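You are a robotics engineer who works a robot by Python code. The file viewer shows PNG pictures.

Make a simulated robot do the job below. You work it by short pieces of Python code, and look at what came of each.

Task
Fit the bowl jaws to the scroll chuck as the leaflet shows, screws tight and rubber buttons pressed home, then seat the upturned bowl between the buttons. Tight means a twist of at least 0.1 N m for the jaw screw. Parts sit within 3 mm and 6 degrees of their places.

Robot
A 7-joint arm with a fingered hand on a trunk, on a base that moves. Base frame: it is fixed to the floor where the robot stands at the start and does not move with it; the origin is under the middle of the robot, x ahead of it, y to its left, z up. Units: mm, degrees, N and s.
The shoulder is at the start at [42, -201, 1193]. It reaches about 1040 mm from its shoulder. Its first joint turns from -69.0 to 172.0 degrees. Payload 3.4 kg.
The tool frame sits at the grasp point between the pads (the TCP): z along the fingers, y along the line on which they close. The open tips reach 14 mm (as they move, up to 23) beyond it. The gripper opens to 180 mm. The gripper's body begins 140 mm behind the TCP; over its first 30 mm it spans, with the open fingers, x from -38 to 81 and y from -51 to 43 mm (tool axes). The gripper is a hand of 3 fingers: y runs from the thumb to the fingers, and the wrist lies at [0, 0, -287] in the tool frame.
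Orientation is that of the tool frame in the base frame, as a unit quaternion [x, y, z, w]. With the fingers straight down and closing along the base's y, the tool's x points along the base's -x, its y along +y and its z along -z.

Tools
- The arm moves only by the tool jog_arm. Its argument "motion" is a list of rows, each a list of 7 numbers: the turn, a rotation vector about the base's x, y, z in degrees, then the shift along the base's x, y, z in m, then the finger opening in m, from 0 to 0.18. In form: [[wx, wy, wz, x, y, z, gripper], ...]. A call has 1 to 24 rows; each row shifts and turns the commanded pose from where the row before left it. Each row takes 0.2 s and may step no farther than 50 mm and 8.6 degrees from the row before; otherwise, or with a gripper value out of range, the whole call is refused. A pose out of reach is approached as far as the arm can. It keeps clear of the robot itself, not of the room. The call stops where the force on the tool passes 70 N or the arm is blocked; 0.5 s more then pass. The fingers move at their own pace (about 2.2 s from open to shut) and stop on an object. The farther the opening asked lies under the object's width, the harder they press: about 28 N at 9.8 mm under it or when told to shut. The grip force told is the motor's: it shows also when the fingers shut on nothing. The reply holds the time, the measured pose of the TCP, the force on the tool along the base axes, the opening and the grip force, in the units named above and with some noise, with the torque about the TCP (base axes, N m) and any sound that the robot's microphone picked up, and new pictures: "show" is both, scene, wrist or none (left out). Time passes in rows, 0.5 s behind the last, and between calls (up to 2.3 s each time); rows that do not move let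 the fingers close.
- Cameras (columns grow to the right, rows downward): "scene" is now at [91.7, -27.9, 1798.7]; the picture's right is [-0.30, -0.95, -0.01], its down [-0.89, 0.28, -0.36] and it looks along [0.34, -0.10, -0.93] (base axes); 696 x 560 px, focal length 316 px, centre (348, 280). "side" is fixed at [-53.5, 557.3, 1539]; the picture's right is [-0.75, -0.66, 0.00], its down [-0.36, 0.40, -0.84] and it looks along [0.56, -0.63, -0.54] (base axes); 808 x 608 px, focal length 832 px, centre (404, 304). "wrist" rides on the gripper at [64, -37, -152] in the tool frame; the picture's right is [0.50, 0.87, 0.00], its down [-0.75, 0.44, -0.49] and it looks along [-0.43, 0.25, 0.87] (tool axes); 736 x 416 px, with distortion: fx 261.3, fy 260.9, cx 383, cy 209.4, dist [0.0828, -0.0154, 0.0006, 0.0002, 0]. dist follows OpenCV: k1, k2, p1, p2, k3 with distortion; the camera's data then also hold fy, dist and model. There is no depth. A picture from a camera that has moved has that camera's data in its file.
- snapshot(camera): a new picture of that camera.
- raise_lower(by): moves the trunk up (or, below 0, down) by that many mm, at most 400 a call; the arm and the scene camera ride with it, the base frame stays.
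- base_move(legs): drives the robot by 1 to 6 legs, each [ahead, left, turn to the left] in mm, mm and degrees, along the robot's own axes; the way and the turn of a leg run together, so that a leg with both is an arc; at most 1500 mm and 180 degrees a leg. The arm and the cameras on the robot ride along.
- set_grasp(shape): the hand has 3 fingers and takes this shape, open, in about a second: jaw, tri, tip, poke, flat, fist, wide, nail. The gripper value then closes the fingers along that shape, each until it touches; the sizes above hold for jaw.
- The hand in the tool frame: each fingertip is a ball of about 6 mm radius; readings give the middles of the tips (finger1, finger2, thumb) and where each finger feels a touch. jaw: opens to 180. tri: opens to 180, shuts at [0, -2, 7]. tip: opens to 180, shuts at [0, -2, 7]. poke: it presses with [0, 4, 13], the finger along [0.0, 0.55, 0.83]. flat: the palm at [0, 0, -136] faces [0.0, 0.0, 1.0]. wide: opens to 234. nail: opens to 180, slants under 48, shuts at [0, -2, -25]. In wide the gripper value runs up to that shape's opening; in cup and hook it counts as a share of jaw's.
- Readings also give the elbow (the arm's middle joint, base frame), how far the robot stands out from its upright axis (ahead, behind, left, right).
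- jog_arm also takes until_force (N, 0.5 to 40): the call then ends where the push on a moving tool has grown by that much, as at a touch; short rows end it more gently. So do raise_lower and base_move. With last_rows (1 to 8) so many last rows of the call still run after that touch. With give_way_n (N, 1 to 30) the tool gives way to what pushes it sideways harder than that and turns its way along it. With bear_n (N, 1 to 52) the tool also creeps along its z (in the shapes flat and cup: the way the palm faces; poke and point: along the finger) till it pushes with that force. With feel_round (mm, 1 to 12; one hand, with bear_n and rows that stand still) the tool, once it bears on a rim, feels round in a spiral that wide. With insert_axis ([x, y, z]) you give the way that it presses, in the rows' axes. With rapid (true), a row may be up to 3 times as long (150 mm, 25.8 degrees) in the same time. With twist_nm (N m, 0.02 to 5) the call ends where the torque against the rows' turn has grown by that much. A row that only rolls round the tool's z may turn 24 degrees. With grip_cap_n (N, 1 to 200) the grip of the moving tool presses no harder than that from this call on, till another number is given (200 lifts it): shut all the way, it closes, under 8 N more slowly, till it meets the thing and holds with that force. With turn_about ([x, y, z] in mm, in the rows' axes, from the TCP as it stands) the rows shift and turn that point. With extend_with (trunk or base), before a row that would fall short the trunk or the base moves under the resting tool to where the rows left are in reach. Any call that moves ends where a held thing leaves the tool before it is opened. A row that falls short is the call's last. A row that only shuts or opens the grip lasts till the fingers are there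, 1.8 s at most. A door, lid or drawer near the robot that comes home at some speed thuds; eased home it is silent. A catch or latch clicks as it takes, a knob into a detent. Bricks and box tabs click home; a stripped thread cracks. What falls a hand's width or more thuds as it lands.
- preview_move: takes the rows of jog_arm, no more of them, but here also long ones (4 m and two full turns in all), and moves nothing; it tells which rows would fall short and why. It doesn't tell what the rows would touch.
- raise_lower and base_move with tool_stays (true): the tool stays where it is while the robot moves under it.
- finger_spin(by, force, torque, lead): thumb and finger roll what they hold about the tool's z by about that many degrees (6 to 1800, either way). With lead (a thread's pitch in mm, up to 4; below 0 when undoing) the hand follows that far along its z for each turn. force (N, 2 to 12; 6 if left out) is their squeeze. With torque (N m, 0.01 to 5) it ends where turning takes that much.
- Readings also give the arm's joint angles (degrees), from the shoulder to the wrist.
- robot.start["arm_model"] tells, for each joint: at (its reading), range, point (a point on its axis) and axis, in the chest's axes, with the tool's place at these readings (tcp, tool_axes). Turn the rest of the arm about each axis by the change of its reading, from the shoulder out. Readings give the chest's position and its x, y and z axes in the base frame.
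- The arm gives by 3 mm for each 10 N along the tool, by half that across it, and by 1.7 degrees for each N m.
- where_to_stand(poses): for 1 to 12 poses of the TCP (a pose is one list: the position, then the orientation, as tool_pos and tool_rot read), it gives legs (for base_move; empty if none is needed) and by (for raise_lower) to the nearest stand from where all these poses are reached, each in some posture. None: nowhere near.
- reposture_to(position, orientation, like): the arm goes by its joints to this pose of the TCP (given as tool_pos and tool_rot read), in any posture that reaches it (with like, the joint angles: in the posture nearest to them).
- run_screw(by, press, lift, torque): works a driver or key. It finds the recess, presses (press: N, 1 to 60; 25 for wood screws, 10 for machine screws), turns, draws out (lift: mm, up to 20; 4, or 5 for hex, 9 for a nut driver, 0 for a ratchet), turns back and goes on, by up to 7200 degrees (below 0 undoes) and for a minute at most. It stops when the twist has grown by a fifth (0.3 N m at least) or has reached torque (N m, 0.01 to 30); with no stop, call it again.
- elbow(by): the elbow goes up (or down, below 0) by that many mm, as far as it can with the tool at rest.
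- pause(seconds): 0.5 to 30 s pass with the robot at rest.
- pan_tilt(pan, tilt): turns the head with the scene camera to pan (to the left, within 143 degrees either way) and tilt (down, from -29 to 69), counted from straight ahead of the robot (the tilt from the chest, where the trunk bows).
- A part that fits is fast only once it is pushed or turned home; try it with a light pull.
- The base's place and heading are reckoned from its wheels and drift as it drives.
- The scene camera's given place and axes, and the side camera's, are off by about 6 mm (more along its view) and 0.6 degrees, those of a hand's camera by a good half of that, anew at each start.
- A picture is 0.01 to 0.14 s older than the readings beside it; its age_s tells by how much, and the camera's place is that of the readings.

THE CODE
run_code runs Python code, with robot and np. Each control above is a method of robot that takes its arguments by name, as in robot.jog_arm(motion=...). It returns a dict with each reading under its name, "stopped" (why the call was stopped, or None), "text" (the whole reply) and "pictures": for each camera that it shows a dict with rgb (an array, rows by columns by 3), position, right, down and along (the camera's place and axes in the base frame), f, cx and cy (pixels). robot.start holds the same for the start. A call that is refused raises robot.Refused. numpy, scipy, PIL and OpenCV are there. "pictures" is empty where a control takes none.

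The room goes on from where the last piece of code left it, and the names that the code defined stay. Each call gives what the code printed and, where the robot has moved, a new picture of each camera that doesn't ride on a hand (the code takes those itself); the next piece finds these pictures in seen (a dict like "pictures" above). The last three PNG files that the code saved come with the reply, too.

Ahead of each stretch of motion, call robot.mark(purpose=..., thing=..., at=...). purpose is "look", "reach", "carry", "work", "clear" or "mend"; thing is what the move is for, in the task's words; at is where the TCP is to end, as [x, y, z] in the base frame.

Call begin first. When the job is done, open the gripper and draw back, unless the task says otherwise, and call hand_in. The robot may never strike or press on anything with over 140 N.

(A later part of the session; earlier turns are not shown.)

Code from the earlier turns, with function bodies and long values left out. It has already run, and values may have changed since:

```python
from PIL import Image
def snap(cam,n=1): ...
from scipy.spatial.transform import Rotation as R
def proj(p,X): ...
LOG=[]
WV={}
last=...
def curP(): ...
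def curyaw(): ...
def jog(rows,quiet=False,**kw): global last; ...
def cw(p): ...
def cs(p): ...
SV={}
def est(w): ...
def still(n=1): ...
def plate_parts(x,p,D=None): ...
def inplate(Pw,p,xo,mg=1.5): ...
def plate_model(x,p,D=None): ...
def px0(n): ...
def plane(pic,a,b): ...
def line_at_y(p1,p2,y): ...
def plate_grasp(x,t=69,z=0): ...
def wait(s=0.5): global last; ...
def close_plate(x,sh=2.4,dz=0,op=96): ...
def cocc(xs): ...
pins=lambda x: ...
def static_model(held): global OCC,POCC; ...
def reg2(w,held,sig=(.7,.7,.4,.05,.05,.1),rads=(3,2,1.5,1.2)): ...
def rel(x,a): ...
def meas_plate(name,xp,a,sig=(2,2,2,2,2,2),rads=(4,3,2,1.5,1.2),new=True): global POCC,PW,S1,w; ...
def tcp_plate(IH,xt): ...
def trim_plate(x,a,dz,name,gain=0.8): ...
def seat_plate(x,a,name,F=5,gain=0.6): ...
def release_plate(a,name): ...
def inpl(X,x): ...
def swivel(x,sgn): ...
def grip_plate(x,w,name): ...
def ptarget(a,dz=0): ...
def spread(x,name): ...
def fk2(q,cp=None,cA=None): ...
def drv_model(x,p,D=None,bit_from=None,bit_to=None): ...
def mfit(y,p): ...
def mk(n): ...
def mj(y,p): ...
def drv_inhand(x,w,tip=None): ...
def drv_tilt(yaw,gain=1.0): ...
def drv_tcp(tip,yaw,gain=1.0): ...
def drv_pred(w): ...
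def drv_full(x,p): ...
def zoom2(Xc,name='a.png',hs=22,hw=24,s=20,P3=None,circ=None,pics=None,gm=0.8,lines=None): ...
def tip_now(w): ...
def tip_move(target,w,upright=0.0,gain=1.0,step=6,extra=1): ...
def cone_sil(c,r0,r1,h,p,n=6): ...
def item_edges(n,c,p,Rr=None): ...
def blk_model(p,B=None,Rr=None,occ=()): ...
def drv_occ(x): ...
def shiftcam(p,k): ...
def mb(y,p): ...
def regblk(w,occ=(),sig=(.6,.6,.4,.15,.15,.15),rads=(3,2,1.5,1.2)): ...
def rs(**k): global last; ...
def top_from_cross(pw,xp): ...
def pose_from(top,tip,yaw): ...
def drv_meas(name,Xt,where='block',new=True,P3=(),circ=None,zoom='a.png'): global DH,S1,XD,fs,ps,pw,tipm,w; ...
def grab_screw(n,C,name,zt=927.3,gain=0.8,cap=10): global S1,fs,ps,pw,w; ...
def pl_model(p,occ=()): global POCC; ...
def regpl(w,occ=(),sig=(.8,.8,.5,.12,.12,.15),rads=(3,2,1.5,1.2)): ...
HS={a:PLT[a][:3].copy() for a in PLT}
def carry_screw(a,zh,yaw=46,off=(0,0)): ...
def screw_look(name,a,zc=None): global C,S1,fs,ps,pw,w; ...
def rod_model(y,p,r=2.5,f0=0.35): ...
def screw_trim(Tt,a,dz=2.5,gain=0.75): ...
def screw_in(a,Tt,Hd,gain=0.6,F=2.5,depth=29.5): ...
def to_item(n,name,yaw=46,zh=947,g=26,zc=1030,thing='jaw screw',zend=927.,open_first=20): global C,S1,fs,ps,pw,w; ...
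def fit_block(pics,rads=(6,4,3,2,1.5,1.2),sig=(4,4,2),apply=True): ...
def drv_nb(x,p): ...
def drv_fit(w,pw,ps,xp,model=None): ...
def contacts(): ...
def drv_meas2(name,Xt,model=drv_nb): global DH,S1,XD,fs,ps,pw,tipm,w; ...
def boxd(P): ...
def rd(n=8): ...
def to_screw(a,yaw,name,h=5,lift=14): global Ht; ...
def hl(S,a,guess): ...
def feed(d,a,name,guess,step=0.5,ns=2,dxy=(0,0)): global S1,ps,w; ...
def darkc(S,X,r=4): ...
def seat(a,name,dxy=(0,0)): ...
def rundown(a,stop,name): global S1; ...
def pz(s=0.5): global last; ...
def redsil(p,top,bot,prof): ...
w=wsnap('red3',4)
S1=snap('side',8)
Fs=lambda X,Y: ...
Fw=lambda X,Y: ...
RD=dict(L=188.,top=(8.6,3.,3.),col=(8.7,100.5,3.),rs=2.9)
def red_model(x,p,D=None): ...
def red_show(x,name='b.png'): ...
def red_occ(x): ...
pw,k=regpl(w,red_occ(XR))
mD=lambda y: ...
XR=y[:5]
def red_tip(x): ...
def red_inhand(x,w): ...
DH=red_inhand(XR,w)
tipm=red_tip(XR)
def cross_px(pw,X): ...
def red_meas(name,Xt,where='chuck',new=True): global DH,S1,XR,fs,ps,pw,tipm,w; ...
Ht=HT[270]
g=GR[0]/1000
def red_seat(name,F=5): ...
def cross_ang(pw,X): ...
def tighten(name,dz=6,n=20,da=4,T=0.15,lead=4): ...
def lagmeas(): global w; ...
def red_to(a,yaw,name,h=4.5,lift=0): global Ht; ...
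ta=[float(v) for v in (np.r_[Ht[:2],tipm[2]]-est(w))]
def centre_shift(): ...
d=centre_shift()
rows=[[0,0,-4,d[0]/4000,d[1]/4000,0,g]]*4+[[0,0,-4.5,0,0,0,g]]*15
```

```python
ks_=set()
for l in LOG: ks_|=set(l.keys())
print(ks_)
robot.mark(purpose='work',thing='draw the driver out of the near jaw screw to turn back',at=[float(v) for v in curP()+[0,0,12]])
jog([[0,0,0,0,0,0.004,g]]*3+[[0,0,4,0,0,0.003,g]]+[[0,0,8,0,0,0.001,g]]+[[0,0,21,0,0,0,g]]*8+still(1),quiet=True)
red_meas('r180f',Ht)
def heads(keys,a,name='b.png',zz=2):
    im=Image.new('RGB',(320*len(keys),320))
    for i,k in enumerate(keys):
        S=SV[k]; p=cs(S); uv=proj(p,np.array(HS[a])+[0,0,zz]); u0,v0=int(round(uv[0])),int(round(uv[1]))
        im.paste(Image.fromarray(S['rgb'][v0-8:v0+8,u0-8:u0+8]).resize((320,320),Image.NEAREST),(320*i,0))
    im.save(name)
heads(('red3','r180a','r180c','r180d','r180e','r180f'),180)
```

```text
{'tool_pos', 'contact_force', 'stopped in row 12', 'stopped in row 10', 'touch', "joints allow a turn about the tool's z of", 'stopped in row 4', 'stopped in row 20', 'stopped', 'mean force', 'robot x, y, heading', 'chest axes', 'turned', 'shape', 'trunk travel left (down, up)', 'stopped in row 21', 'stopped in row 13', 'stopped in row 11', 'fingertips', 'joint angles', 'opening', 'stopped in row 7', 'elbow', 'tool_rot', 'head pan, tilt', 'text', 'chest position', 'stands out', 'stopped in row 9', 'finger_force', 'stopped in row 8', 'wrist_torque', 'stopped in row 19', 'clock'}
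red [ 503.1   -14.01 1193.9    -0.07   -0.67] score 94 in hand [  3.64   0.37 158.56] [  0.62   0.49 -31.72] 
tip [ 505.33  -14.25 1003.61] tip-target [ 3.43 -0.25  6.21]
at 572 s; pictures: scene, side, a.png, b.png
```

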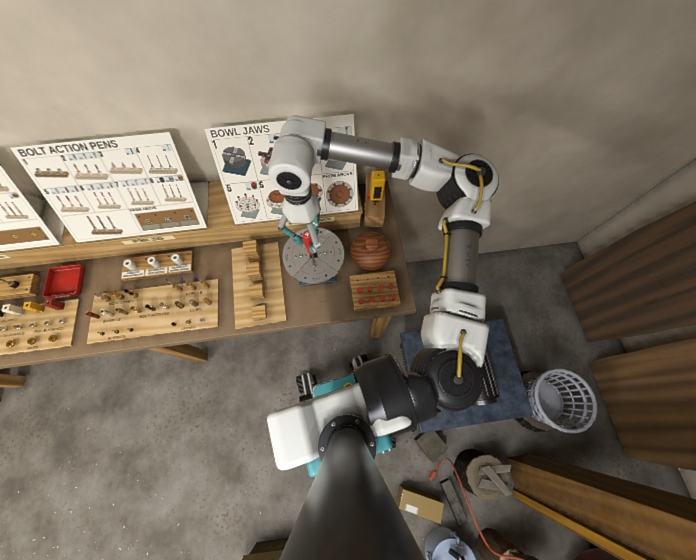

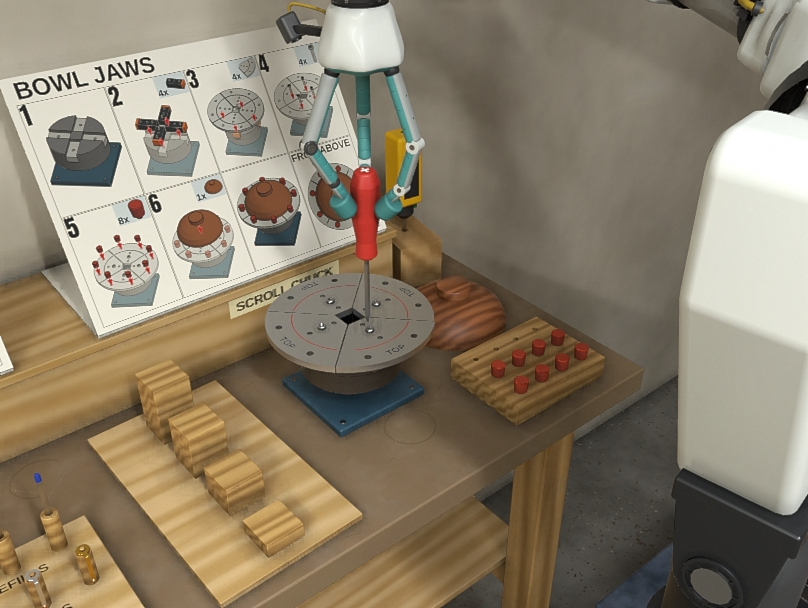

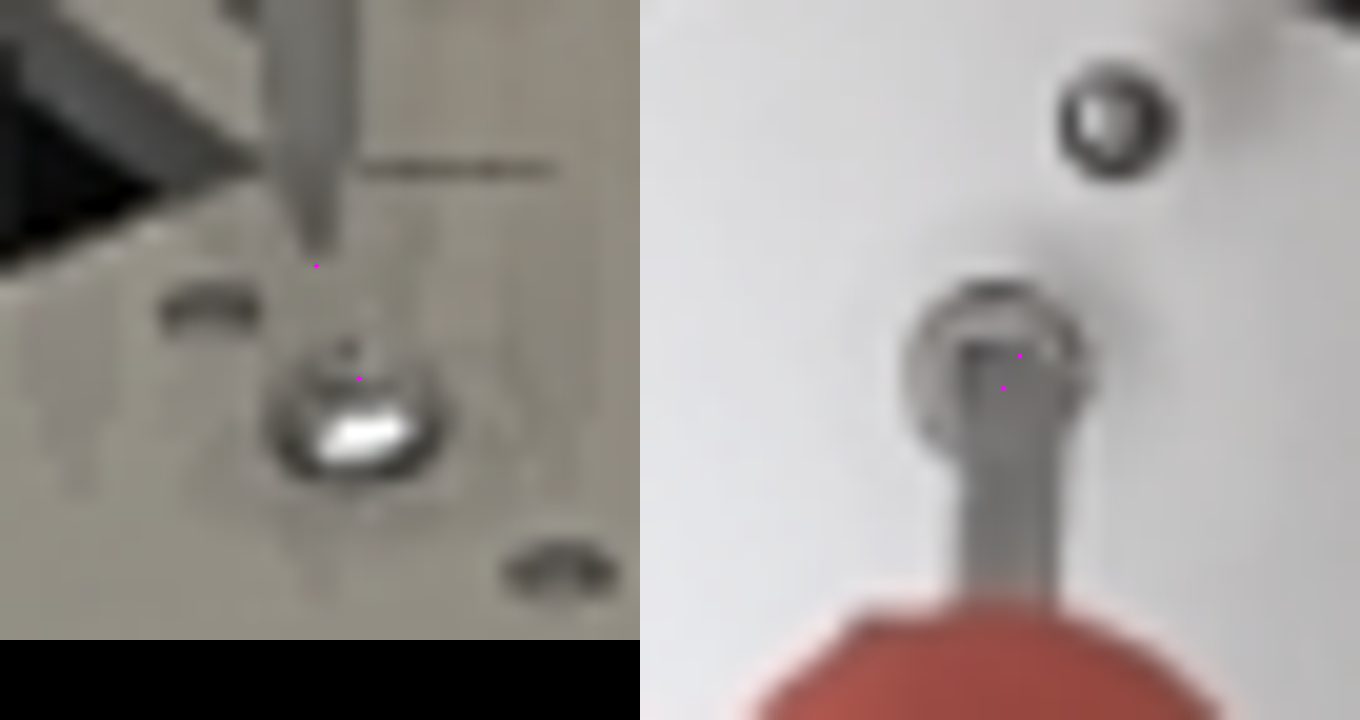

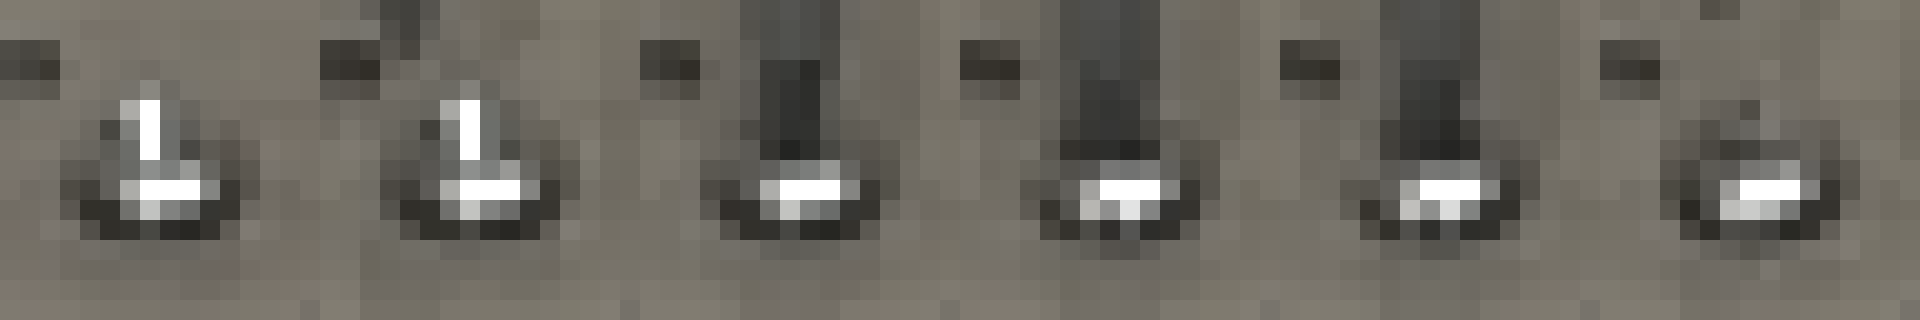

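```python
print([ (k,hl(SV[k],180,0.2)) for k in ('red3','r180a','r180c','r180d','r180e','r180f')])
print([(k,np.round(v['tool_pos']).tolist()) for k,v in WV.items()][-75:])
```

```text
[('red3', np.float64(-0.01)), ('r180a', np.float64(-0.01)), ('r180c', np.float64(-0.06)), ('r180d', np.float64(-0.35)), ('r180e', np.float64(-0.35)), ('r180f', np.float64(-0.32))]
[('e15', [686.0, -310.0, 1028.0]), ('g0', [424.0, -251.0, 943.0]), ('g1', [425.0, -254.0, 928.0]), ('g2', [579.0, -26.0, 1050.0]), ('g3', [581.0, -25.0, 1040.0]), ('g4', [580.0, -26.0, 1013.0]), ('g5', [433.0, -219.0, 948.0]), ('g6', [432.0, -217.0, 928.0]), ('g8', [427.0, -213.0, 927.0]), ('g9', [425.0, -210.0, 929.0]), ('g10', [425.0, -211.0, 927.0]), ('g11', [545.0, 18.0, 1048.0]), ('g12', [548.0, 22.0, 1038.0]), ('g13', [547.0, 22.0, 1038.0]), ('g14', [546.0, 20.0, 1012.0]), ('g15', [433.0, -178.0, 947.0]), ('g16', [434.0, -177.0, 928.0]), ('g17', [536.0, -60.0, 1044.0]), ('g18', [531.0, -58.0, 1041.0]), ('g19', [532.0, -59.0, 1008.0]), ('g20', [441.0, -143.0, 947.0]), ('g21', [439.0, -142.0, 927.0]), ('g22', [500.0, -13.0, 1043.0]), ('g23', [500.0, -12.0, 1033.0]), ('g24', [500.0, -13.0, 1030.0]), ('g25', [499.0, -13.0, 1012.0]), ('h0', [690.0, -303.0, 1134.0]), ('h1', [690.0, -302.0, 1025.0]), ('h2', [534.0, -57.0, 1158.0]), ('h3', [534.0, -58.0, 1147.0]), ('h4', [534.0, -58.0, 1146.0]), ('h5', [548.0, -59.0, 1125.0]), ('h6', [548.0, -59.0, 1125.0]), ('h7', [550.0, -59.0, 1146.0]), ('h8', [706.0, -314.0, 1095.0]), ('h9', [707.0, -314.0, 1017.0]), ('h10', [707.0, -314.0, 1017.0]), ('h11', [703.0, -315.0, 1020.0]), ('h12', [705.0, -330.0, 1020.0]), ('re1', [705.0, -330.0, 1020.0]), ('re2', [689.0, -286.0, 1024.0]), ('re3', [689.0, -290.0, 1025.0]), ('t270a', [535.0, -59.0, 1147.0]), ('t270b', [535.0, -58.0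, 1139.0]), ('t270c', [536.0, -58.0, 1134.0]), ('t270d', [537.0, -58.0, 1134.0]), ('t270e', [535.0, -63.0, 1131.0]), ('t270f', [533.0, -62.0, 1132.0]), ('s180a', [501.0, -15.0, 1145.0]), ('s180b', [502.0, -13.0, 1144.0]), ('s180c', [502.0, -12.0, 1138.0]), ('s180d', [504.0, -12.0, 1136.0]), ('s180e', [502.0, -14.0, 1134.0]), ('s90a', [548.0, 20.0, 1143.0]), ('s90b', [547.0, 20.0, 1138.0]), ('s0a', [581.0, -26.0, 1143.0]), ('s0b', [580.0, -25.0, 1138.0]), ('s0c', [579.0, -26.0, 1132.0]), ('s0d', [579.0, -27.0, 1129.0]), ('ret1', [690.0, -291.0, 1096.0]), ('ret2', [689.0, -291.0, 1021.0]), ('red1', [767.0, -320.0, 1046.0]), ('red2', [767.0, -320.0, 1046.0]), ('red3', [533.0, -60.0, 1173.0]), ('r270a', [534.0, -59.0, 1160.0]), ('r270b', [531.0, -59.0, 1152.0]), ('r270c', [535.0, -56.0, 1151.0]), ('tmp', [502.0, -13.0, 1152.0]), ('r270d', [538.0, -59.0, 1163.0]), ('r180a', [499.0, -13.0, 1159.0]), ('r180b', [498.0, -15.0, 1160.0]), ('r180c', [499.0, -16.0, 1153.0]), ('r180d', [501.0, -8.0, 1152.0]), ('r180e', [502.0, -13.0, 1152.0]), ('r180f', [502.0, -13.0, 1162.0])]
at 572 s; pictures: none, as the robot has not moved
```

```python
im=Image.new('RGB',(1800,900))
for i,k in enumerate(('g1','g4','g10','g14','g16','g19','g21','g25')):
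    p=WV[k]; X=p['tool_pos']+R.from_quat(p['tool_rot']).apply([0,0,6]); uv=proj(cw(p),X); u0,v0=int(uv[0]),int(uv[1])
    im.paste(Image.fromarray(p['rgb'][v0-15:v0+15,u0-15:u0+15]).resize((450,450),Image.BICUBIC),(450*(i%4),450*(i//4)))
im.save('a.png')
S=SV['s180a']; Sx=SV['red3']
im=Image.new('RGB',(1500,1000)); im.paste(Image.fromarray(SV['t270c']['rgb'][35:135,250:330]).resize((800,1000),Image.LANCZOS),(0,0))
sc_=snap('scene',10); im.paste(Image.fromarray(sc_['rgb'][115:175,315:357]).resize((700,1000),Image.LANCZOS),(800,0)); im.save('b.png')
```

```text
at 572 s; pictures: a.png, b.png
```

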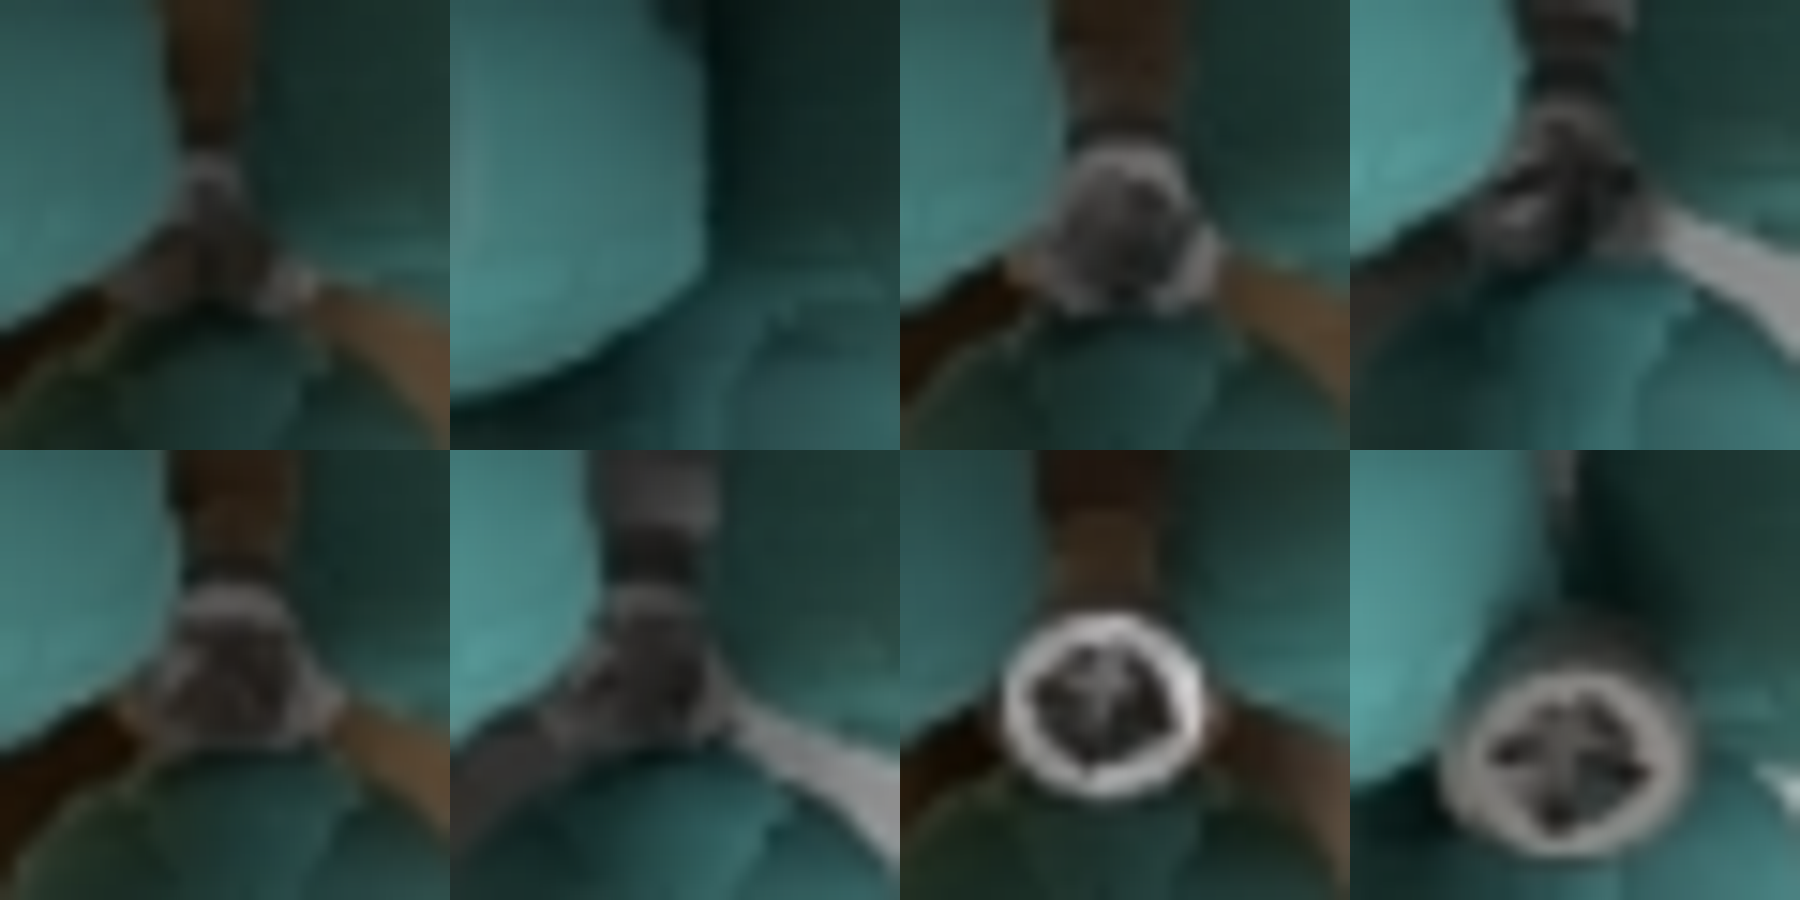

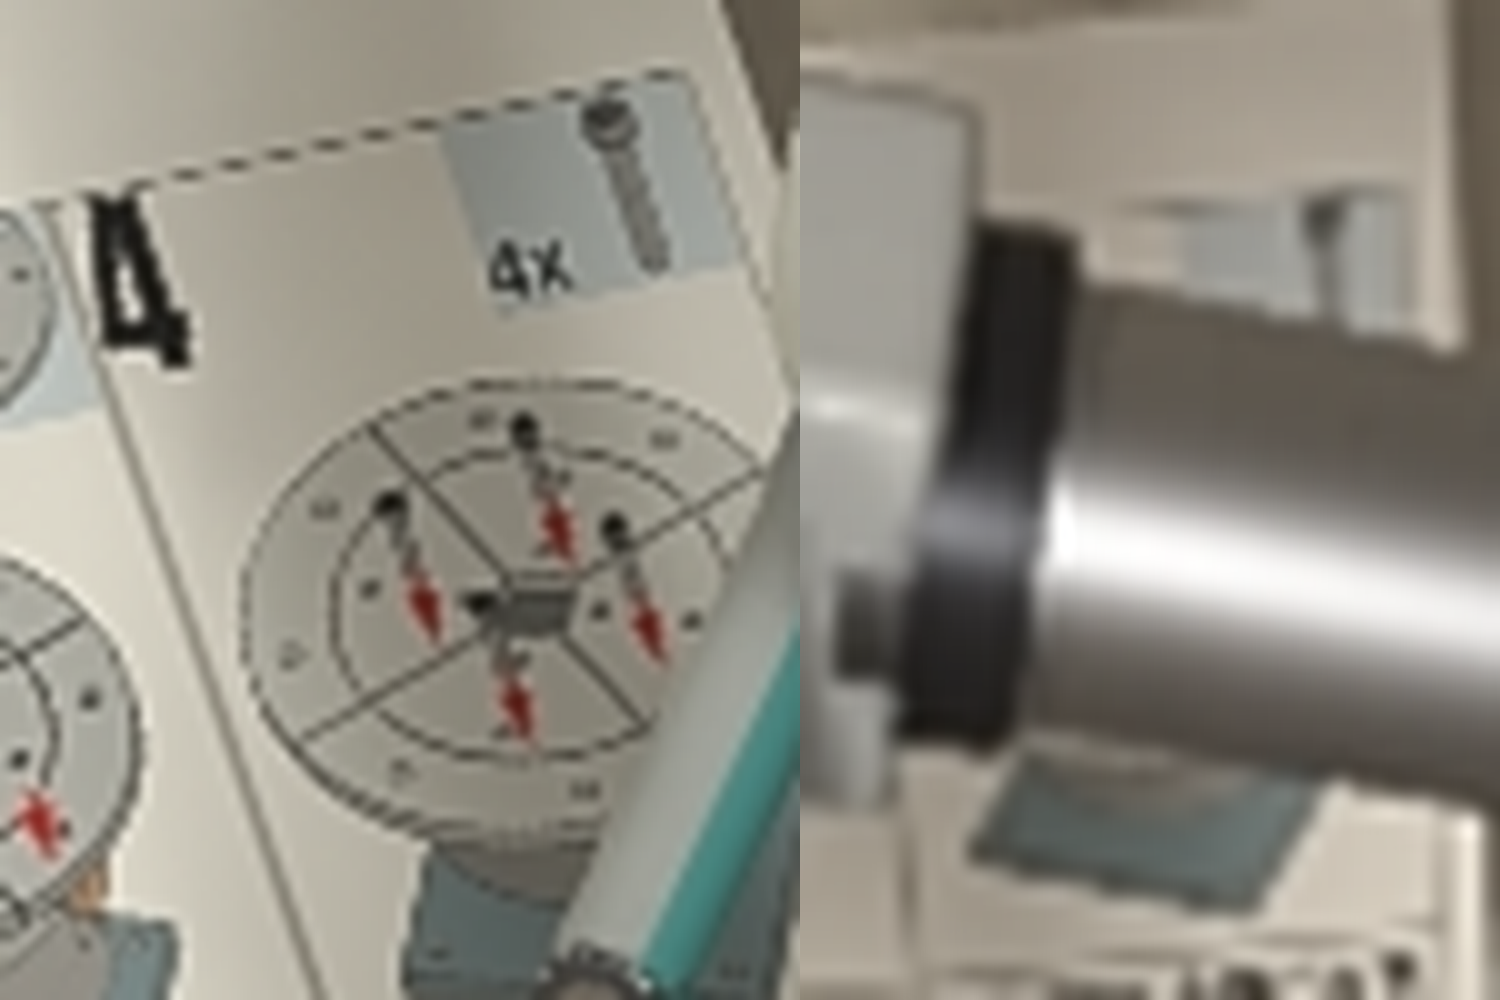

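```python
def patch(k,a,r0=-1,r1=6):
    S=SV[k]; p=cs(S); uv=proj(p,np.array(HS[a])+[0,0,2]); u0,v0=int(round(uv[0])),int(round(uv[1]))
    A=S['rgb'][v0+r0:v0+r1,u0-6:u0+6].astype(float).mean(2); return A
np.set_printoptions(linewidth=200)
for k0,k1 in (('r180c','r180d'),('r180d','r180e'),('r180a','r180f')):
    print(k0,k1); print(np.hstack([patch(k0,180).round(0),np.full((7,1),-1),(patch(k1,180)-patch(k0,180)).round(0)]).astype(int))
for k0,k1 in (('r270b','r270c'),('r270a','r270d')):
    print(k0,k1); print(np.hstack([patch(k0,270).round(0),np.full((7,1),-1),(patch(k1,270)-patch(k0,270)).round(0)]).astype(int))
for k0,k1 in (('s0c','s0d'),('s0d','red3')):
    print(k0,k1); print(np.hstack([patch(k0,0).round(0),np.full((7,1),-1),(patch(k1,0)-patch(k0,0)).round(0)]).astype(int))
```

```text
r180c r180d
[[113 102  96  89  51  35  45  70  86  83  89 104  -1  -6   9 -11 -40  -7  10  -8 -21  10  -2  -5   5]
 [110  87  85  88  94 114 124 149  99  78  83 106  -1  -4  12   8  -9 -11   3 -10 -28  -4  -5  -1   9]
 [110  73  63  91 172 255 255 255 132  55  79 105  -1  -3   9  15   3 -12   0   0   0  -3  -1   3   5]
 [112  86  47  48 112 194 129 107  53  51  99 110  -1  -3   3   5  34  69 -51  98  25  -3  -1  -1   1]
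 [117 111  79  47  48  70  42  37  49  88 114 114  -1  -1   1 -11   3  27 -24  42   7  -2  -1   0   1]
 [113 108 110 108  97  92  94  96 106 105 113 112  -1   0   0  -3  -9  -4 -10 -15  -5  -1   1   1   0]
 [113 107 105 105 104 103 105 104 104 104 110 111  -1   0   1   1  -2   0   0  -1   0   1   1  -1   1]]
r180d r180e
[[107 111  85  49  44  45  36  49  96  81  84 109  -1  -4   1  15  14   6  -3   0  -5 -10   1   8  -7]
 [106  99  92  79  83 118 113 120  95  73  83 115  -1  -1   3  11   8   7   0   2   3  -2  -1  -2  -5]
 [107  82  78  94 160 255 255 255 129  54  82 111  -1  -2   3   5   0  -1   0   0   0   0  -1  -4  -2]
 [108  89  52  82 181 143 227 131  50  50  98 111  -1   1   2  -1   0   9  -1  -8  -2   0  -2   1   0]
 [116 113  68  50  75  46  83  44  47  87 114 116  -1  -1   1   6  -2   3   0  -5   1   0  -1  -2  -2]
 [113 108 106  98  92  81  79  91 105 105 114 112  -1  -1   5   3  -3   2   1   3   4   2   5   5   0]
 [113 108 106 103 105 103 104 104 105 104 109 112  -1   0   0  -2  -1   1   0   1   0   0   0   1   0]]
r180a r180f
[[ 115   93   88   82  105  255  109   73   92   84  100  122   -1    3    1   -2  -11  -47 -189  -25   12    6   -1    4   -4]
 [ 109   83   78   85   97  142  126  151  102   77   87  117   -1   11    0   -8    3  -11  -26   -5   -4   -5   -5    0   -4]
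 [ 107   71   61   90  170  255  255  255  131   55   83  110   -1    5    1   -3   -8  -16    0    0    0   -3   -3    0    0]
 [ 110   81   46   48  111  194  129  106   52   53  104  110   -1    2    3   -6   27   77    8   52   12   -3   -3   -1    0]
 [ 107  103   76   47   48   71   44   38   50   92  123  115   -1   10   12   -9   -3   26    0   17    1   -1    1   -4    0]
 [ 100  104  107  108   98   97  101  103  107  105  114  111   -1   12   11    3   -9   -6  -15  -11   -2    4   10    8    1]
 [ 101  103  105  105  106  104  107  105  105  104  110  113   -1   12    5   -1    1    1    0   10    1   -1    1    0    0]]
r270b r270c
[[118 103  75  65  40  42  55  57  74  82  89 115  -1   1  -1  -9  -3   1  -1   3   0  -7   1  -1  -1]
 [118 103  69  76  78 101 159 153  87  63  72 115  -1   1   0  -7 -10  -5   5   6   4   2   2   1   0]
 [107 106  58  71 131 207 255 255 122  47  70 107  -1   1   1  -3  -4   5   8   0   0   2   3   2   0]
 [107 109  73  53  58  83 109 106  51  54 102 109  -1   1   2  -3  -2   2   3  -1   1   2   2   1   0]
 [111 113 108  95  59  45  41  51  72 108 115 112  -1   0   0   1   1   1   1   1   1   1   1  -1   0]
 [113 113 106 102  99 101 100 103 103 103 104 111  -1   1   1   0  -2   1  -1   0  -1  -1   0   1   1]
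 [116 116 109 104 100 102 103 102 105 105 108 113  -1   1   1   1  -3   1   0   0   0   0   1   0   0]]
r270a r270d
[[120 111  66  84  53  75  79  97  96  85  86 113  -1   0   1   8  13  11   1  17   1  -5  -1   3   5]
 [119 109  61  69  90 110 165 168  98  64  69 110  -1   1   2   3   1  -2   7  38   3  -2   0   1   6]
 [107 102  52  66 138 191 255 255 115  43  69 109  -1  -1   1   0   0   3   3   0   0  -1   0   1   3]
 [108 111  70  50  59  76 106 107  50  54 100 109  -1   0  -2  -3  -1   2   1  -1  -1   0   2   3   0]
 [112 114 110  94  61  55  44  56  75 109 114 111  -1   0   1   0   0   0   1  -1  -3   0   1   1   0]
 [114 113 103 100 103 100 104 107 107 103 106 112  -1   0   1  -2   1  -2   2  -3   1  -1   0  -1   0]
 [116 116 108 101 103 105 105 108 107 106 109 113  -1   1   1  -4   2   0   2   1   0  -1   0   0   0]]
s0c s0d
[[117 121  90  68  75 109 112  92  70  64 123 125  -1   3  -2   3  16  10   1   4   6   4  16   7   1]
 [116  80  77 100 179 255 255 147  60  56 118 113  -1   1   1   3   2   0   0   0   1   2   2   4   1]
 [117  66  44 108 254 177 116  56  43  79 116 112  -1   0  -1   2   2   1   1   0   1  -1  -7   1   0]
 [120 107  66  51 102  61  38  46  82 120 120 117  -1   0  -6  -3   1   1   0   0   1  -1  -5   0   1]
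 [119 112 112  99  92  92  98 114 115 114 120 122  -1   0   0   1   0  -2  -3  -1   1  -1   0   0  -1]
 [124 116 109 109 109 107 107 111 112 116 128 130  -1  -1   0   4   0   0   0   0   1   0   0   0   1]
 [131 124 115 115 117 117 115 122 123 129 134 107  -1   0   1   6   0   0   0   1   1   0   0   0   0]]
s0d red3
[[120 120  93  84  85 110 116  97  74  80 131 126  -1  10  -3  14  23  18  12  12   7  -2  -2  -4  -2]
 [118  81  80 101 179 255 255 147  61  58 122 114  -1  -2   4   6   3   0   0   0  -1  -1  -2  -6  -3]
 [117  65  46 110 255 178 115  57  43  72 117 113  -1   0   7   3  -1   0  -1  -1  -1   0   1   0  -2]
 [120 101  63  51 103  61  38  47  81 115 120 117  -1   0   5   2   1  -1   2   1  -1  -3   2  -1  -2]
 [120 113 113  99  90  89  97 115 115 114 120 122  -1  -1  -1   2   7   8  19   7   0  -4  -2  -2  -1]
 [124 116 114 109 109 107 107 112 112 117 128 131  -1  -1  -3  -1   5   6  17   8   1   0   0  -4  -5]
 [131 125 121 116 117 117 117 123 123 129 135 107  -1  -2  -1  -1   5   5   5   4  -3  -2  -1  -2  -1]]
at 572 s; pictures: none, as the robot has not moved
```

```python
robot.mark(purpose='reach',thing='recess of the near jaw screw',at=[float(v) for v in curP()+(Ht+[0,0,-3]-tipm)])
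jog(tip_move(Ht+[0,0,3],w,upright=0.8,gain=0.9,step=2,extra=1),quiet=True)
red_meas('r180g',Ht)
if np.linalg.norm((tipm-Ht)[:2])<2.2: red_seat('r180h')
```

```text
red [ 501.65  -14.13 1191.24    0.17   -0.28] score 93 in hand [  4.11  -0.24 158.64] [  0.59  -0.18 -31.63] 
tip [ 502.57  -13.56 1000.94] tip-target [0.67 0.44 3.54]
stopped in row 12: the force on the tool changed by as much as was asked; the commanded pose now lies on the row's line, as far along as the tool got [-0.9, 0.0, 1.2] [500.6, -14.0, 1152.4]
red [ 500.98  -15.34 1185.04    0.54   -0.25] score 90 in hand [  3.37  -0.4  157.86] [  0.29   0.81 -32.41] 
tip [501.8  -13.53 994.75] tip-target [-0.1   0.47 -2.65]
at 576 s; pictures: scene, side, a.png
```

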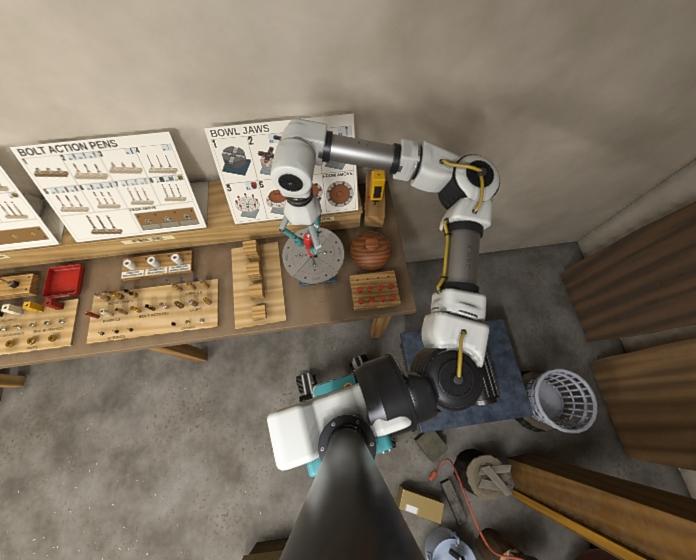

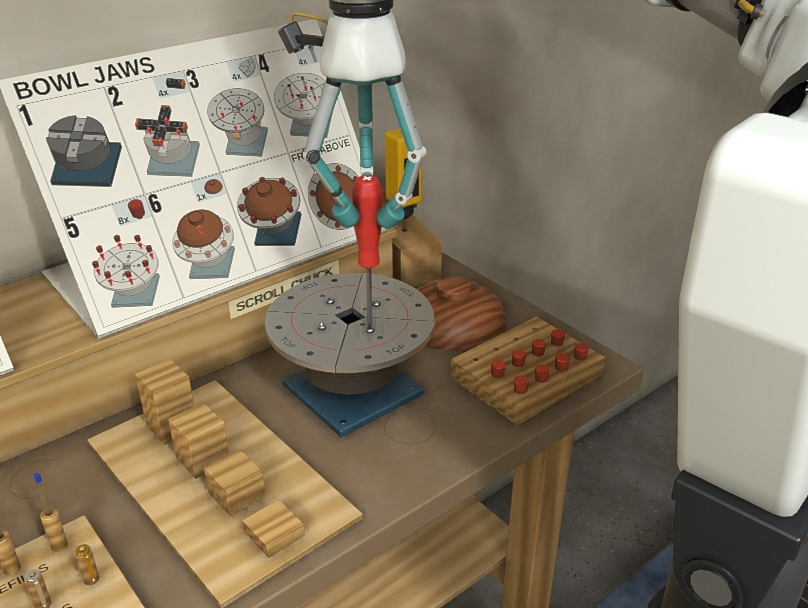

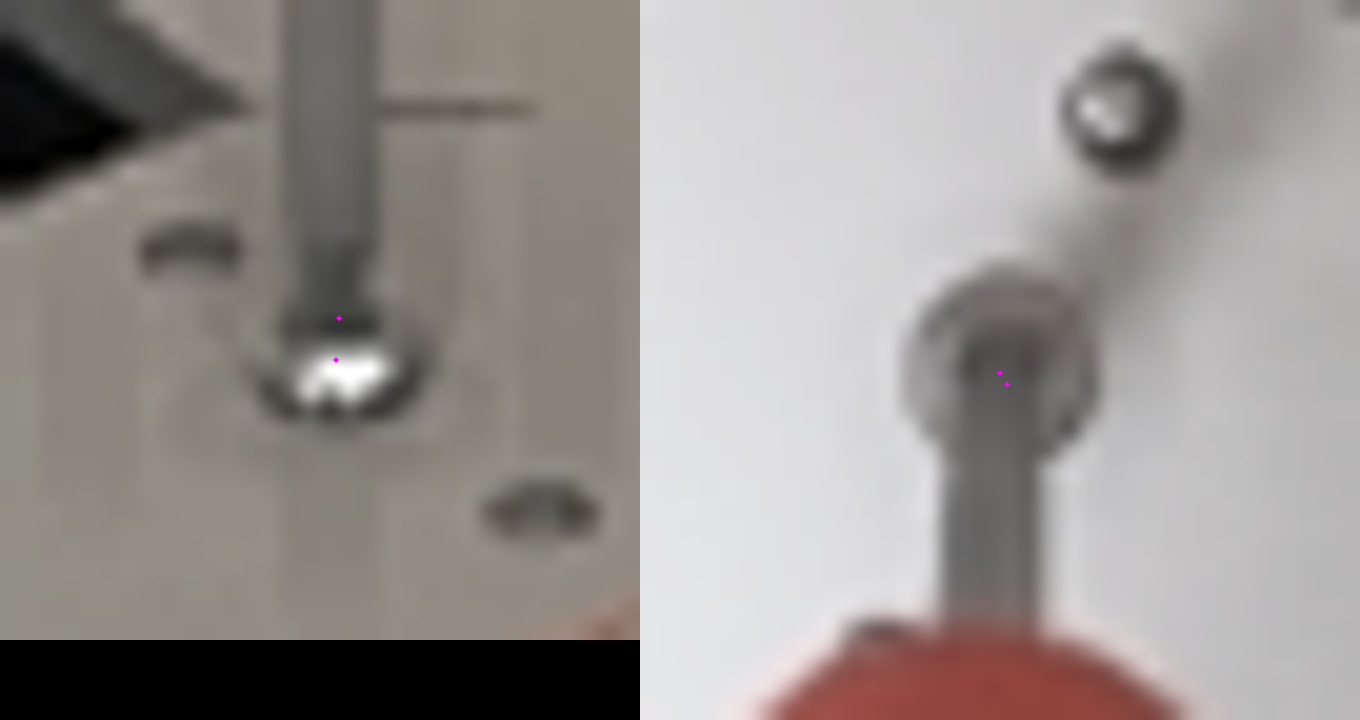

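```python
import io,contextlib
def qmeas(name):
    with contextlib.redirect_stdout(io.StringIO()): red_meas(name,Ht)
    return round((cross_ang(pw,XR[:3])-curyaw()+45)%90-45,1)
robot.mark(purpose='work',thing='tighten the near jaw screw',at=[float(v) for v in curP()])
d=centre_shift(); print(d)
jog([[0,0,-1,d[0]/4000,d[1]/4000,-0.002,g]]*4,quiet=True,grip_cap_n=13.5)
for i in range(12):
    lg=qmeas('st%d'%i); print(round(curyaw(),1),'F',last['contact_force'],'T',last['wrist_torque'],'lag',lg,'tip',tipm.round(2),'tilt',XR[3:5].round(1),'inhand z',DH['tip'][2].round(1))
    if last['wrist_torque'][2]>0.14 or lg>20 or i==11: break
    jog([[0,0,-5,0,0,0,g]]*2,quiet=True)
```

```text
[0.76 0.97 0.  ]
159.5 F [-0.5, -0.1, 14.4] T [0.0, 0.0, 0.02] lag 5.6 tip [501.89 -13.75 994.99] tilt [-0.1 -0.2] inhand z 156.6
149.5 F [-0.1, -0.5, 15.8] T [-0.06, -0.01, -0.01] lag 6.3 tip [501.84 -13.7  994.85] tilt [-0.6 -0.3] inhand z 156.1
139.5 F [-1.2, -0.8, 12.8] T [-0.03, -0.04, 0.01] lag 4.4 tip [501.92 -13.53 994.89] tilt [-0.2 -0.1] inhand z 156.1
129.7 F [-0.3, 0.2, 14.1] T [-0.02, 0.02, -0.01] lag 4.5 tip [502.06 -13.75 994.76] tilt [-0.2 -0.3] inhand z 155.7
119.8 F [0.1, 0.5, 12.6] T [0.01, 0.02, 0.01] lag 4.2 tip [501.79 -13.52 994.77] tilt [ 0.3 -0.2] inhand z 156.3
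109.5 F [-0.6, 0.1, 12.4] T [-0.02, -0.02, 0.03] lag 4.4 tip [501.66 -13.4  994.78] tilt [ 0.  -0.4] inhand z 156.2
99.4 F [0.0, -0.6, 12.9] T [0.0, 0.0, -0.02] lag 4.5 tip [501.59 -13.41 994.93] tilt [ 0.5 -0.1] inhand z 156.1
89.7 F [0.2, 0.2, 12.0] T [0.02, -0.04, 0.0] lag 5.3 tip [501.93 -13.73 994.66] tilt [ 0.6 -0.3] inhand z 156.8
79.9 F [-0.3, 0.1, 12.4] T [-0.01, 0.01, 0.01] lag 4.5 tip [501.65 -13.82 994.78] tilt [ 0.2 -0.4] inhand z 156.9
69.6 F [0.0, 0.7, 14.7] T [0.01, 0.01, -0.02] lag 4.1 tip [501.83 -13.68 994.67] tilt [ 0.2 -0.4] inhand z 156.2
59.3 F [0.5, -0.4, 14.2] T [-0.01, 0.0, 0.02] lag 5.0 tip [501.74 -13.72 994.81] tilt [ 0.4 -0.4] inhand z 155.9
49.5 F [-0.2, -0.3, 14.7] T [-0.05, -0.05, 0.0] lag 5.1 tip [501.74 -13.66 994.89] tilt [ 0.2 -0.1] inhand z 156.3
at 587 s; pictures: scene, side, a.png
```

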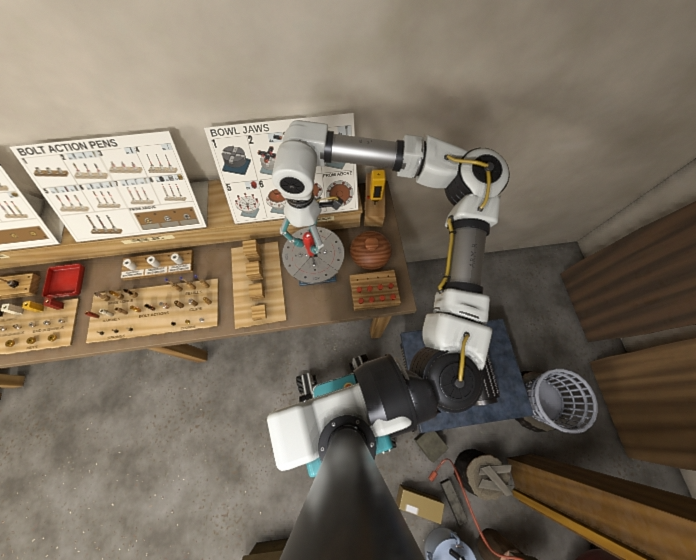

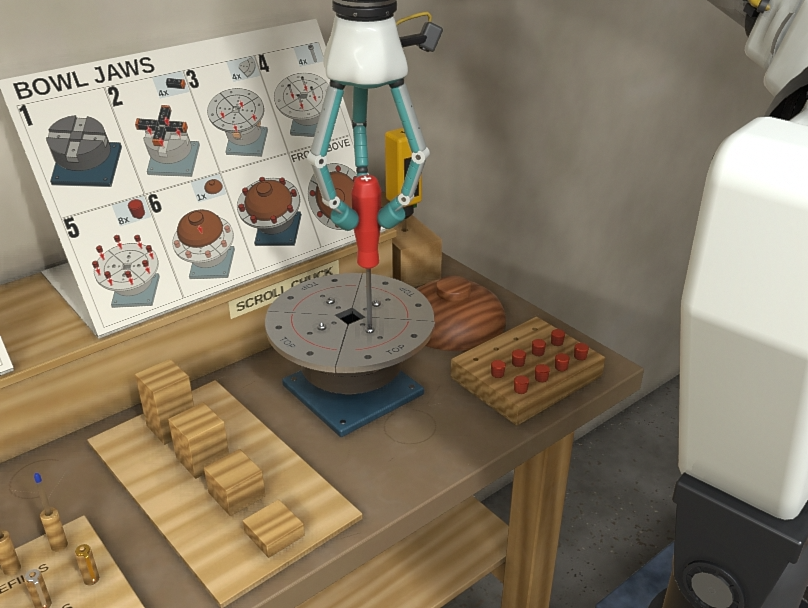

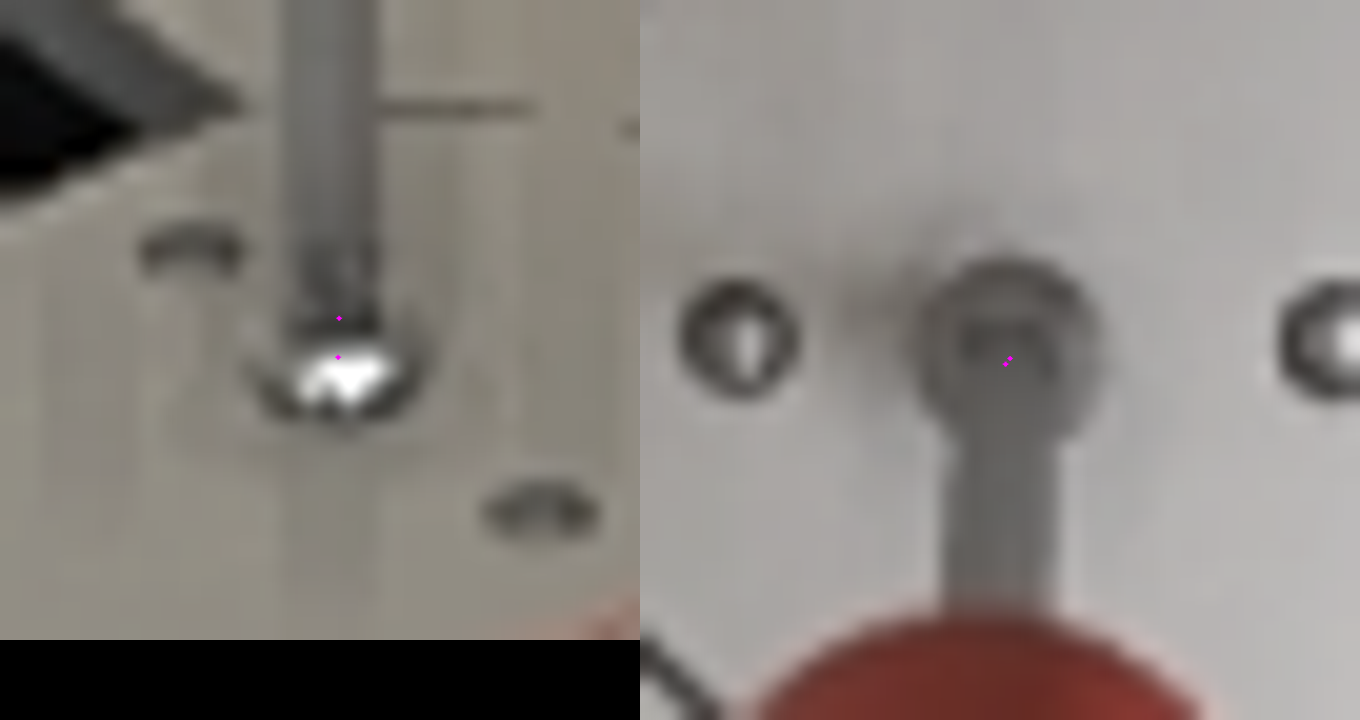

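```python
A=np.array([patch('st%d'%i,180,-2,5) for i in range(12)])
print(A.mean(0).round(0).astype(int)); print(A.std(0).round(0).astype(int))
for (r,c) in ((1,3),(1,4),(1,7),(1,8),(2,4),(2,5),(2,6),(2,7),(4,4),(4,5),(4,6),(5,4),(5,6)): print((r,c),A[:,r,c].round(0).astype(int))
im=Image.new('RGB',(6*300,2*420))
for i in range(12):
    S=SV['st%d'%i]; p=cs(S); uv=proj(p,np.array(HS[180])+[0,0,2]); u0,v0=int(round(uv[0])),int(round(uv[1]))
    a=S['rgb'][v0-14:v0+7,u0-8:u0+7]; a=(np.clip(a/160.,0,1)*255).astype(np.uint8)
    im.paste(Image.fromarray(a).resize((300,420),Image.BICUBIC),(300*(i%6),420*(i//6)))
im.save('b.png')
```

```text
[[103 106  96  76  65  53  50  51  94  91 101 101]
 [105 114 100  69  47  39  37  40  80  79  91 103]
 [107 104 106  84  83 105 117 124  92  72  81 108]
 [106  87  88  99 156 248 255 255 131  57  80 108]
 [109  94  57  82 186 145 241 135  51  52 100 110]
 [115 113  71  48  77  49  89  45  48  88 113 114]
 [113 114 108  96  93  82  81  94 106 110 114 112]]
[[ 1  2  3  4 10  3  6  4  3  2  1  0]
 [ 2  6  5  5  4  3  4  3  3  2  1  1]
 [ 2  5  6  2  3  5  1  2  2  1  1  2]
 [ 1  4  5  3  1  3  0  0  1  2  2  2]
 [ 1  3  3  1  2  1 10  2  0  2  2  0]
 [ 1  2  1  0  1  1  4  1  1  2  1  0]
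 [ 1  1  2  1  1  1  1  1  1  1  2  0]]
(1, 3) [59 61 69 76 73 69 72 69 70 66 74 67]
(1, 4) [50 52 40 44 46 42 46 53 48 48 48 46]
(1, 7) [44 46 34 40 42 40 41 41 40 39 39 36]
(1, 8) [86 87 77 82 82 78 79 81 80 78 78 78]
(2, 4) [90 85 81 81 83 81 79 81 82 84 86 80]
(2, 5) [116 115 103 103 104 102 101 101 103 104 104 103]
(2, 6) [114 117 117 116 117 116 118 117 118 117 116 117]
(2, 7) [122 121 123 123 126 126 127 127 127 123 124 124]
(4, 4) [190 189 184 186 186 184 184 185 185 185 184 185]
(4, 5) [142 143 146 145 145 146 145 146 146 146 145 147]
(4, 6) [219 220 245 245 245 246 244 245 247 246 245 248]
(5, 4) [78 78 76 77 76 77 76 76 77 77 77 77]
(5, 6) [79 80 91 90 91 92 91 91 92 92 92 92]
at 587 s; pictures: b.png
```

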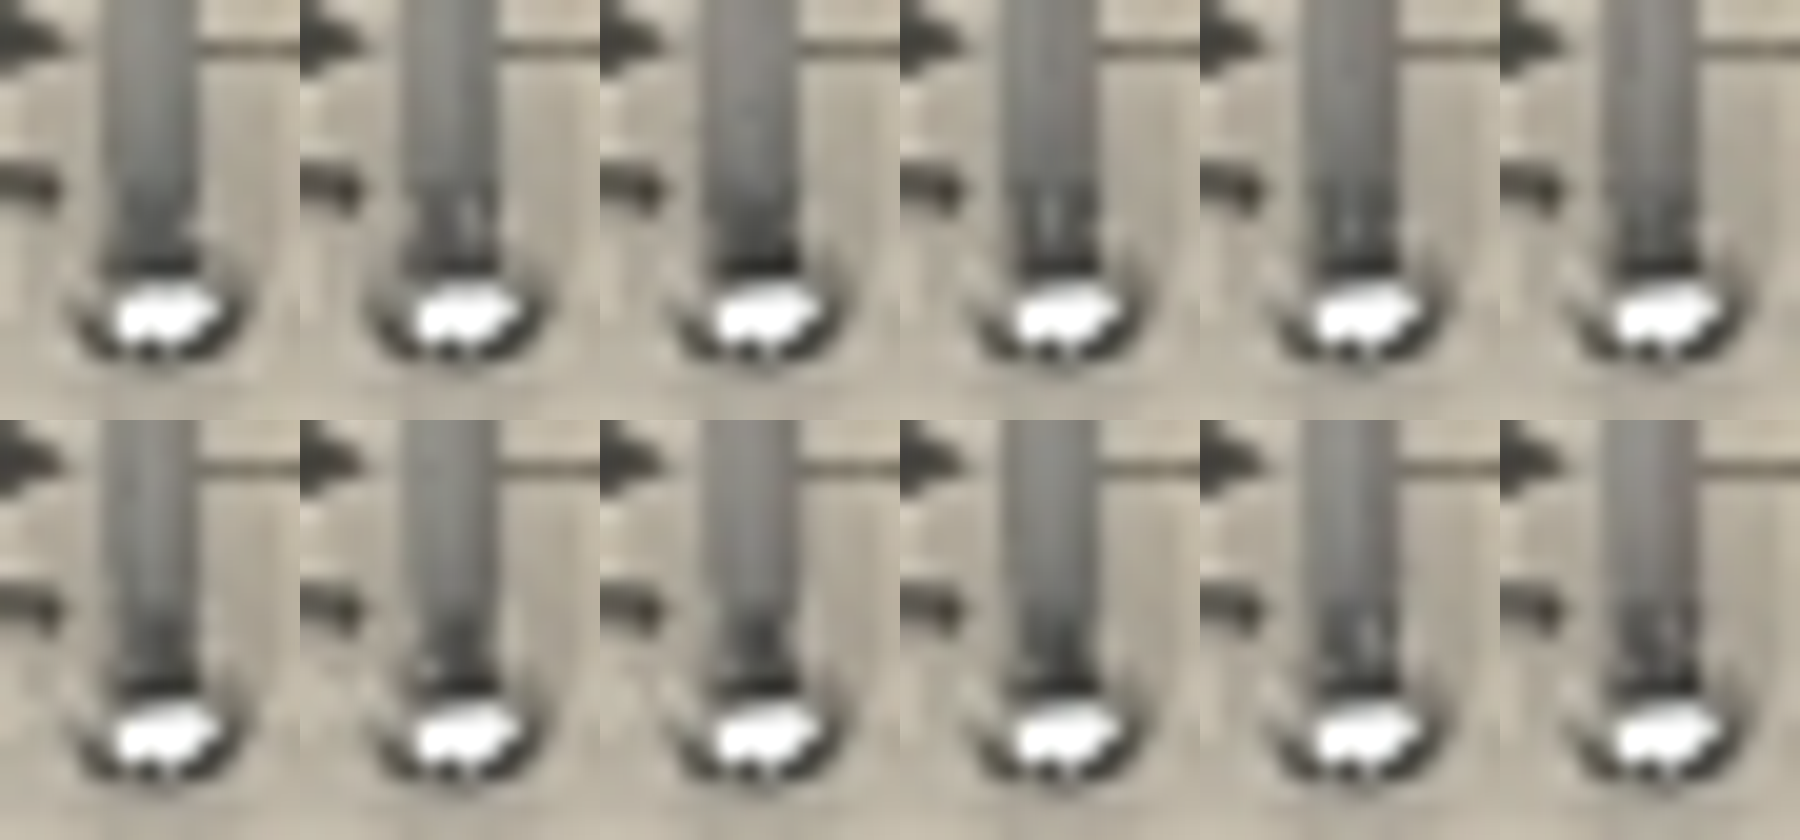

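```python
for i in range(14):
    jog([[0,0,-2.5,0,0,0,g]],quiet=True)
    lg=qmeas('su%d'%i); P_=patch('su%d'%i,180,-2,5)
    print(round(curyaw(),1),'F',last['contact_force'],'T',last['wrist_torque'],'lag',lg,'tip',tipm.round(2),'px',P_[2,5].round(),P_[4,6].round(),P_[5,6].round(),P_[4,4].round())
    if last['wrist_torque'][2]>0.14 or lg>20: break
```

```text
47.2 F [0.9, 0.0, 14.0] T [0.0, -0.04, -0.01] lag 5.2 tip [501.81 -13.7  994.72] px 104.0 247.0 92.0 185.0
44.7 F [1.0, -0.4, 12.9] T [0.0, -0.03, -0.01] lag 5.3 tip [501.78 -13.75 994.66] px 104.0 246.0 92.0 185.0
42.2 F [0.8, -0.1, 12.3] T [-0.05, -0.07, 0.0] lag 5.3 tip [501.94 -13.79 994.84] px 103.0 246.0 92.0 185.0
39.7 F [0.1, -0.8, 12.1] T [-0.05, 0.0, 0.04] lag 5.0 tip [501.87 -13.74 994.8 ] px 103.0 246.0 92.0 185.0
37.1 F [0.3, 0.7, 14.1] T [-0.05, -0.01, 0.02] lag 5.1 tip [501.8  -13.8  994.75] px 103.0 246.0 91.0 185.0
34.5 F [-0.3, -0.7, 13.5] T [-0.04, -0.02, 0.01] lag 4.2 tip [501.7  -13.76 994.57] px 104.0 246.0 91.0 184.0
32.3 F [0.4, -0.4, 12.6] T [-0.07, -0.01, 0.02] lag 4.3 tip [501.86 -14.06 994.59] px 104.0 246.0 92.0 186.0
29.8 F [0.4, -0.7, 12.8] T [-0.05, 0.01, 0.01] lag 4.6 tip [501.96 -13.9  994.59] px 103.0 246.0 92.0 185.0
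27.2 F [0.2, -1.7, 13.6] T [-0.03, -0.02, 0.02] lag 4.8 tip [501.87 -13.8  994.72] px 105.0 245.0 91.0 185.0
24.6 F [-0.3, -1.1, 12.4] T [-0.02, -0.02, -0.01] lag 4.7 tip [501.94 -13.8  994.59] px 103.0 247.0 92.0 185.0
22.1 F [-0.1, -0.3, 13.2] T [-0.01, -0.03, 0.03] lag 4.9 tip [501.93 -13.85 994.73] px 103.0 247.0 92.0 184.0
19.7 F [-0.6, -0.6, 11.4] T [-0.06, 0.01, 0.03] lag 4.2 tip [502.04 -13.71 994.83] px 103.0 246.0 92.0 185.0
17.4 F [0.3, -0.3, 12.2] T [-0.05, -0.03, -0.01] lag 4.8 tip [501.98 -13.67 994.75] px 103.0 247.0 92.0 185.0
14.8 F [0.6, -0.3, 12.2] T [-0.06, -0.01, 0.0] lag 4.1 tip [501.97 -13.73 994.83] px 101.0 246.0 92.0 185.0
at 595 s; pictures: scene, side, a.png
```

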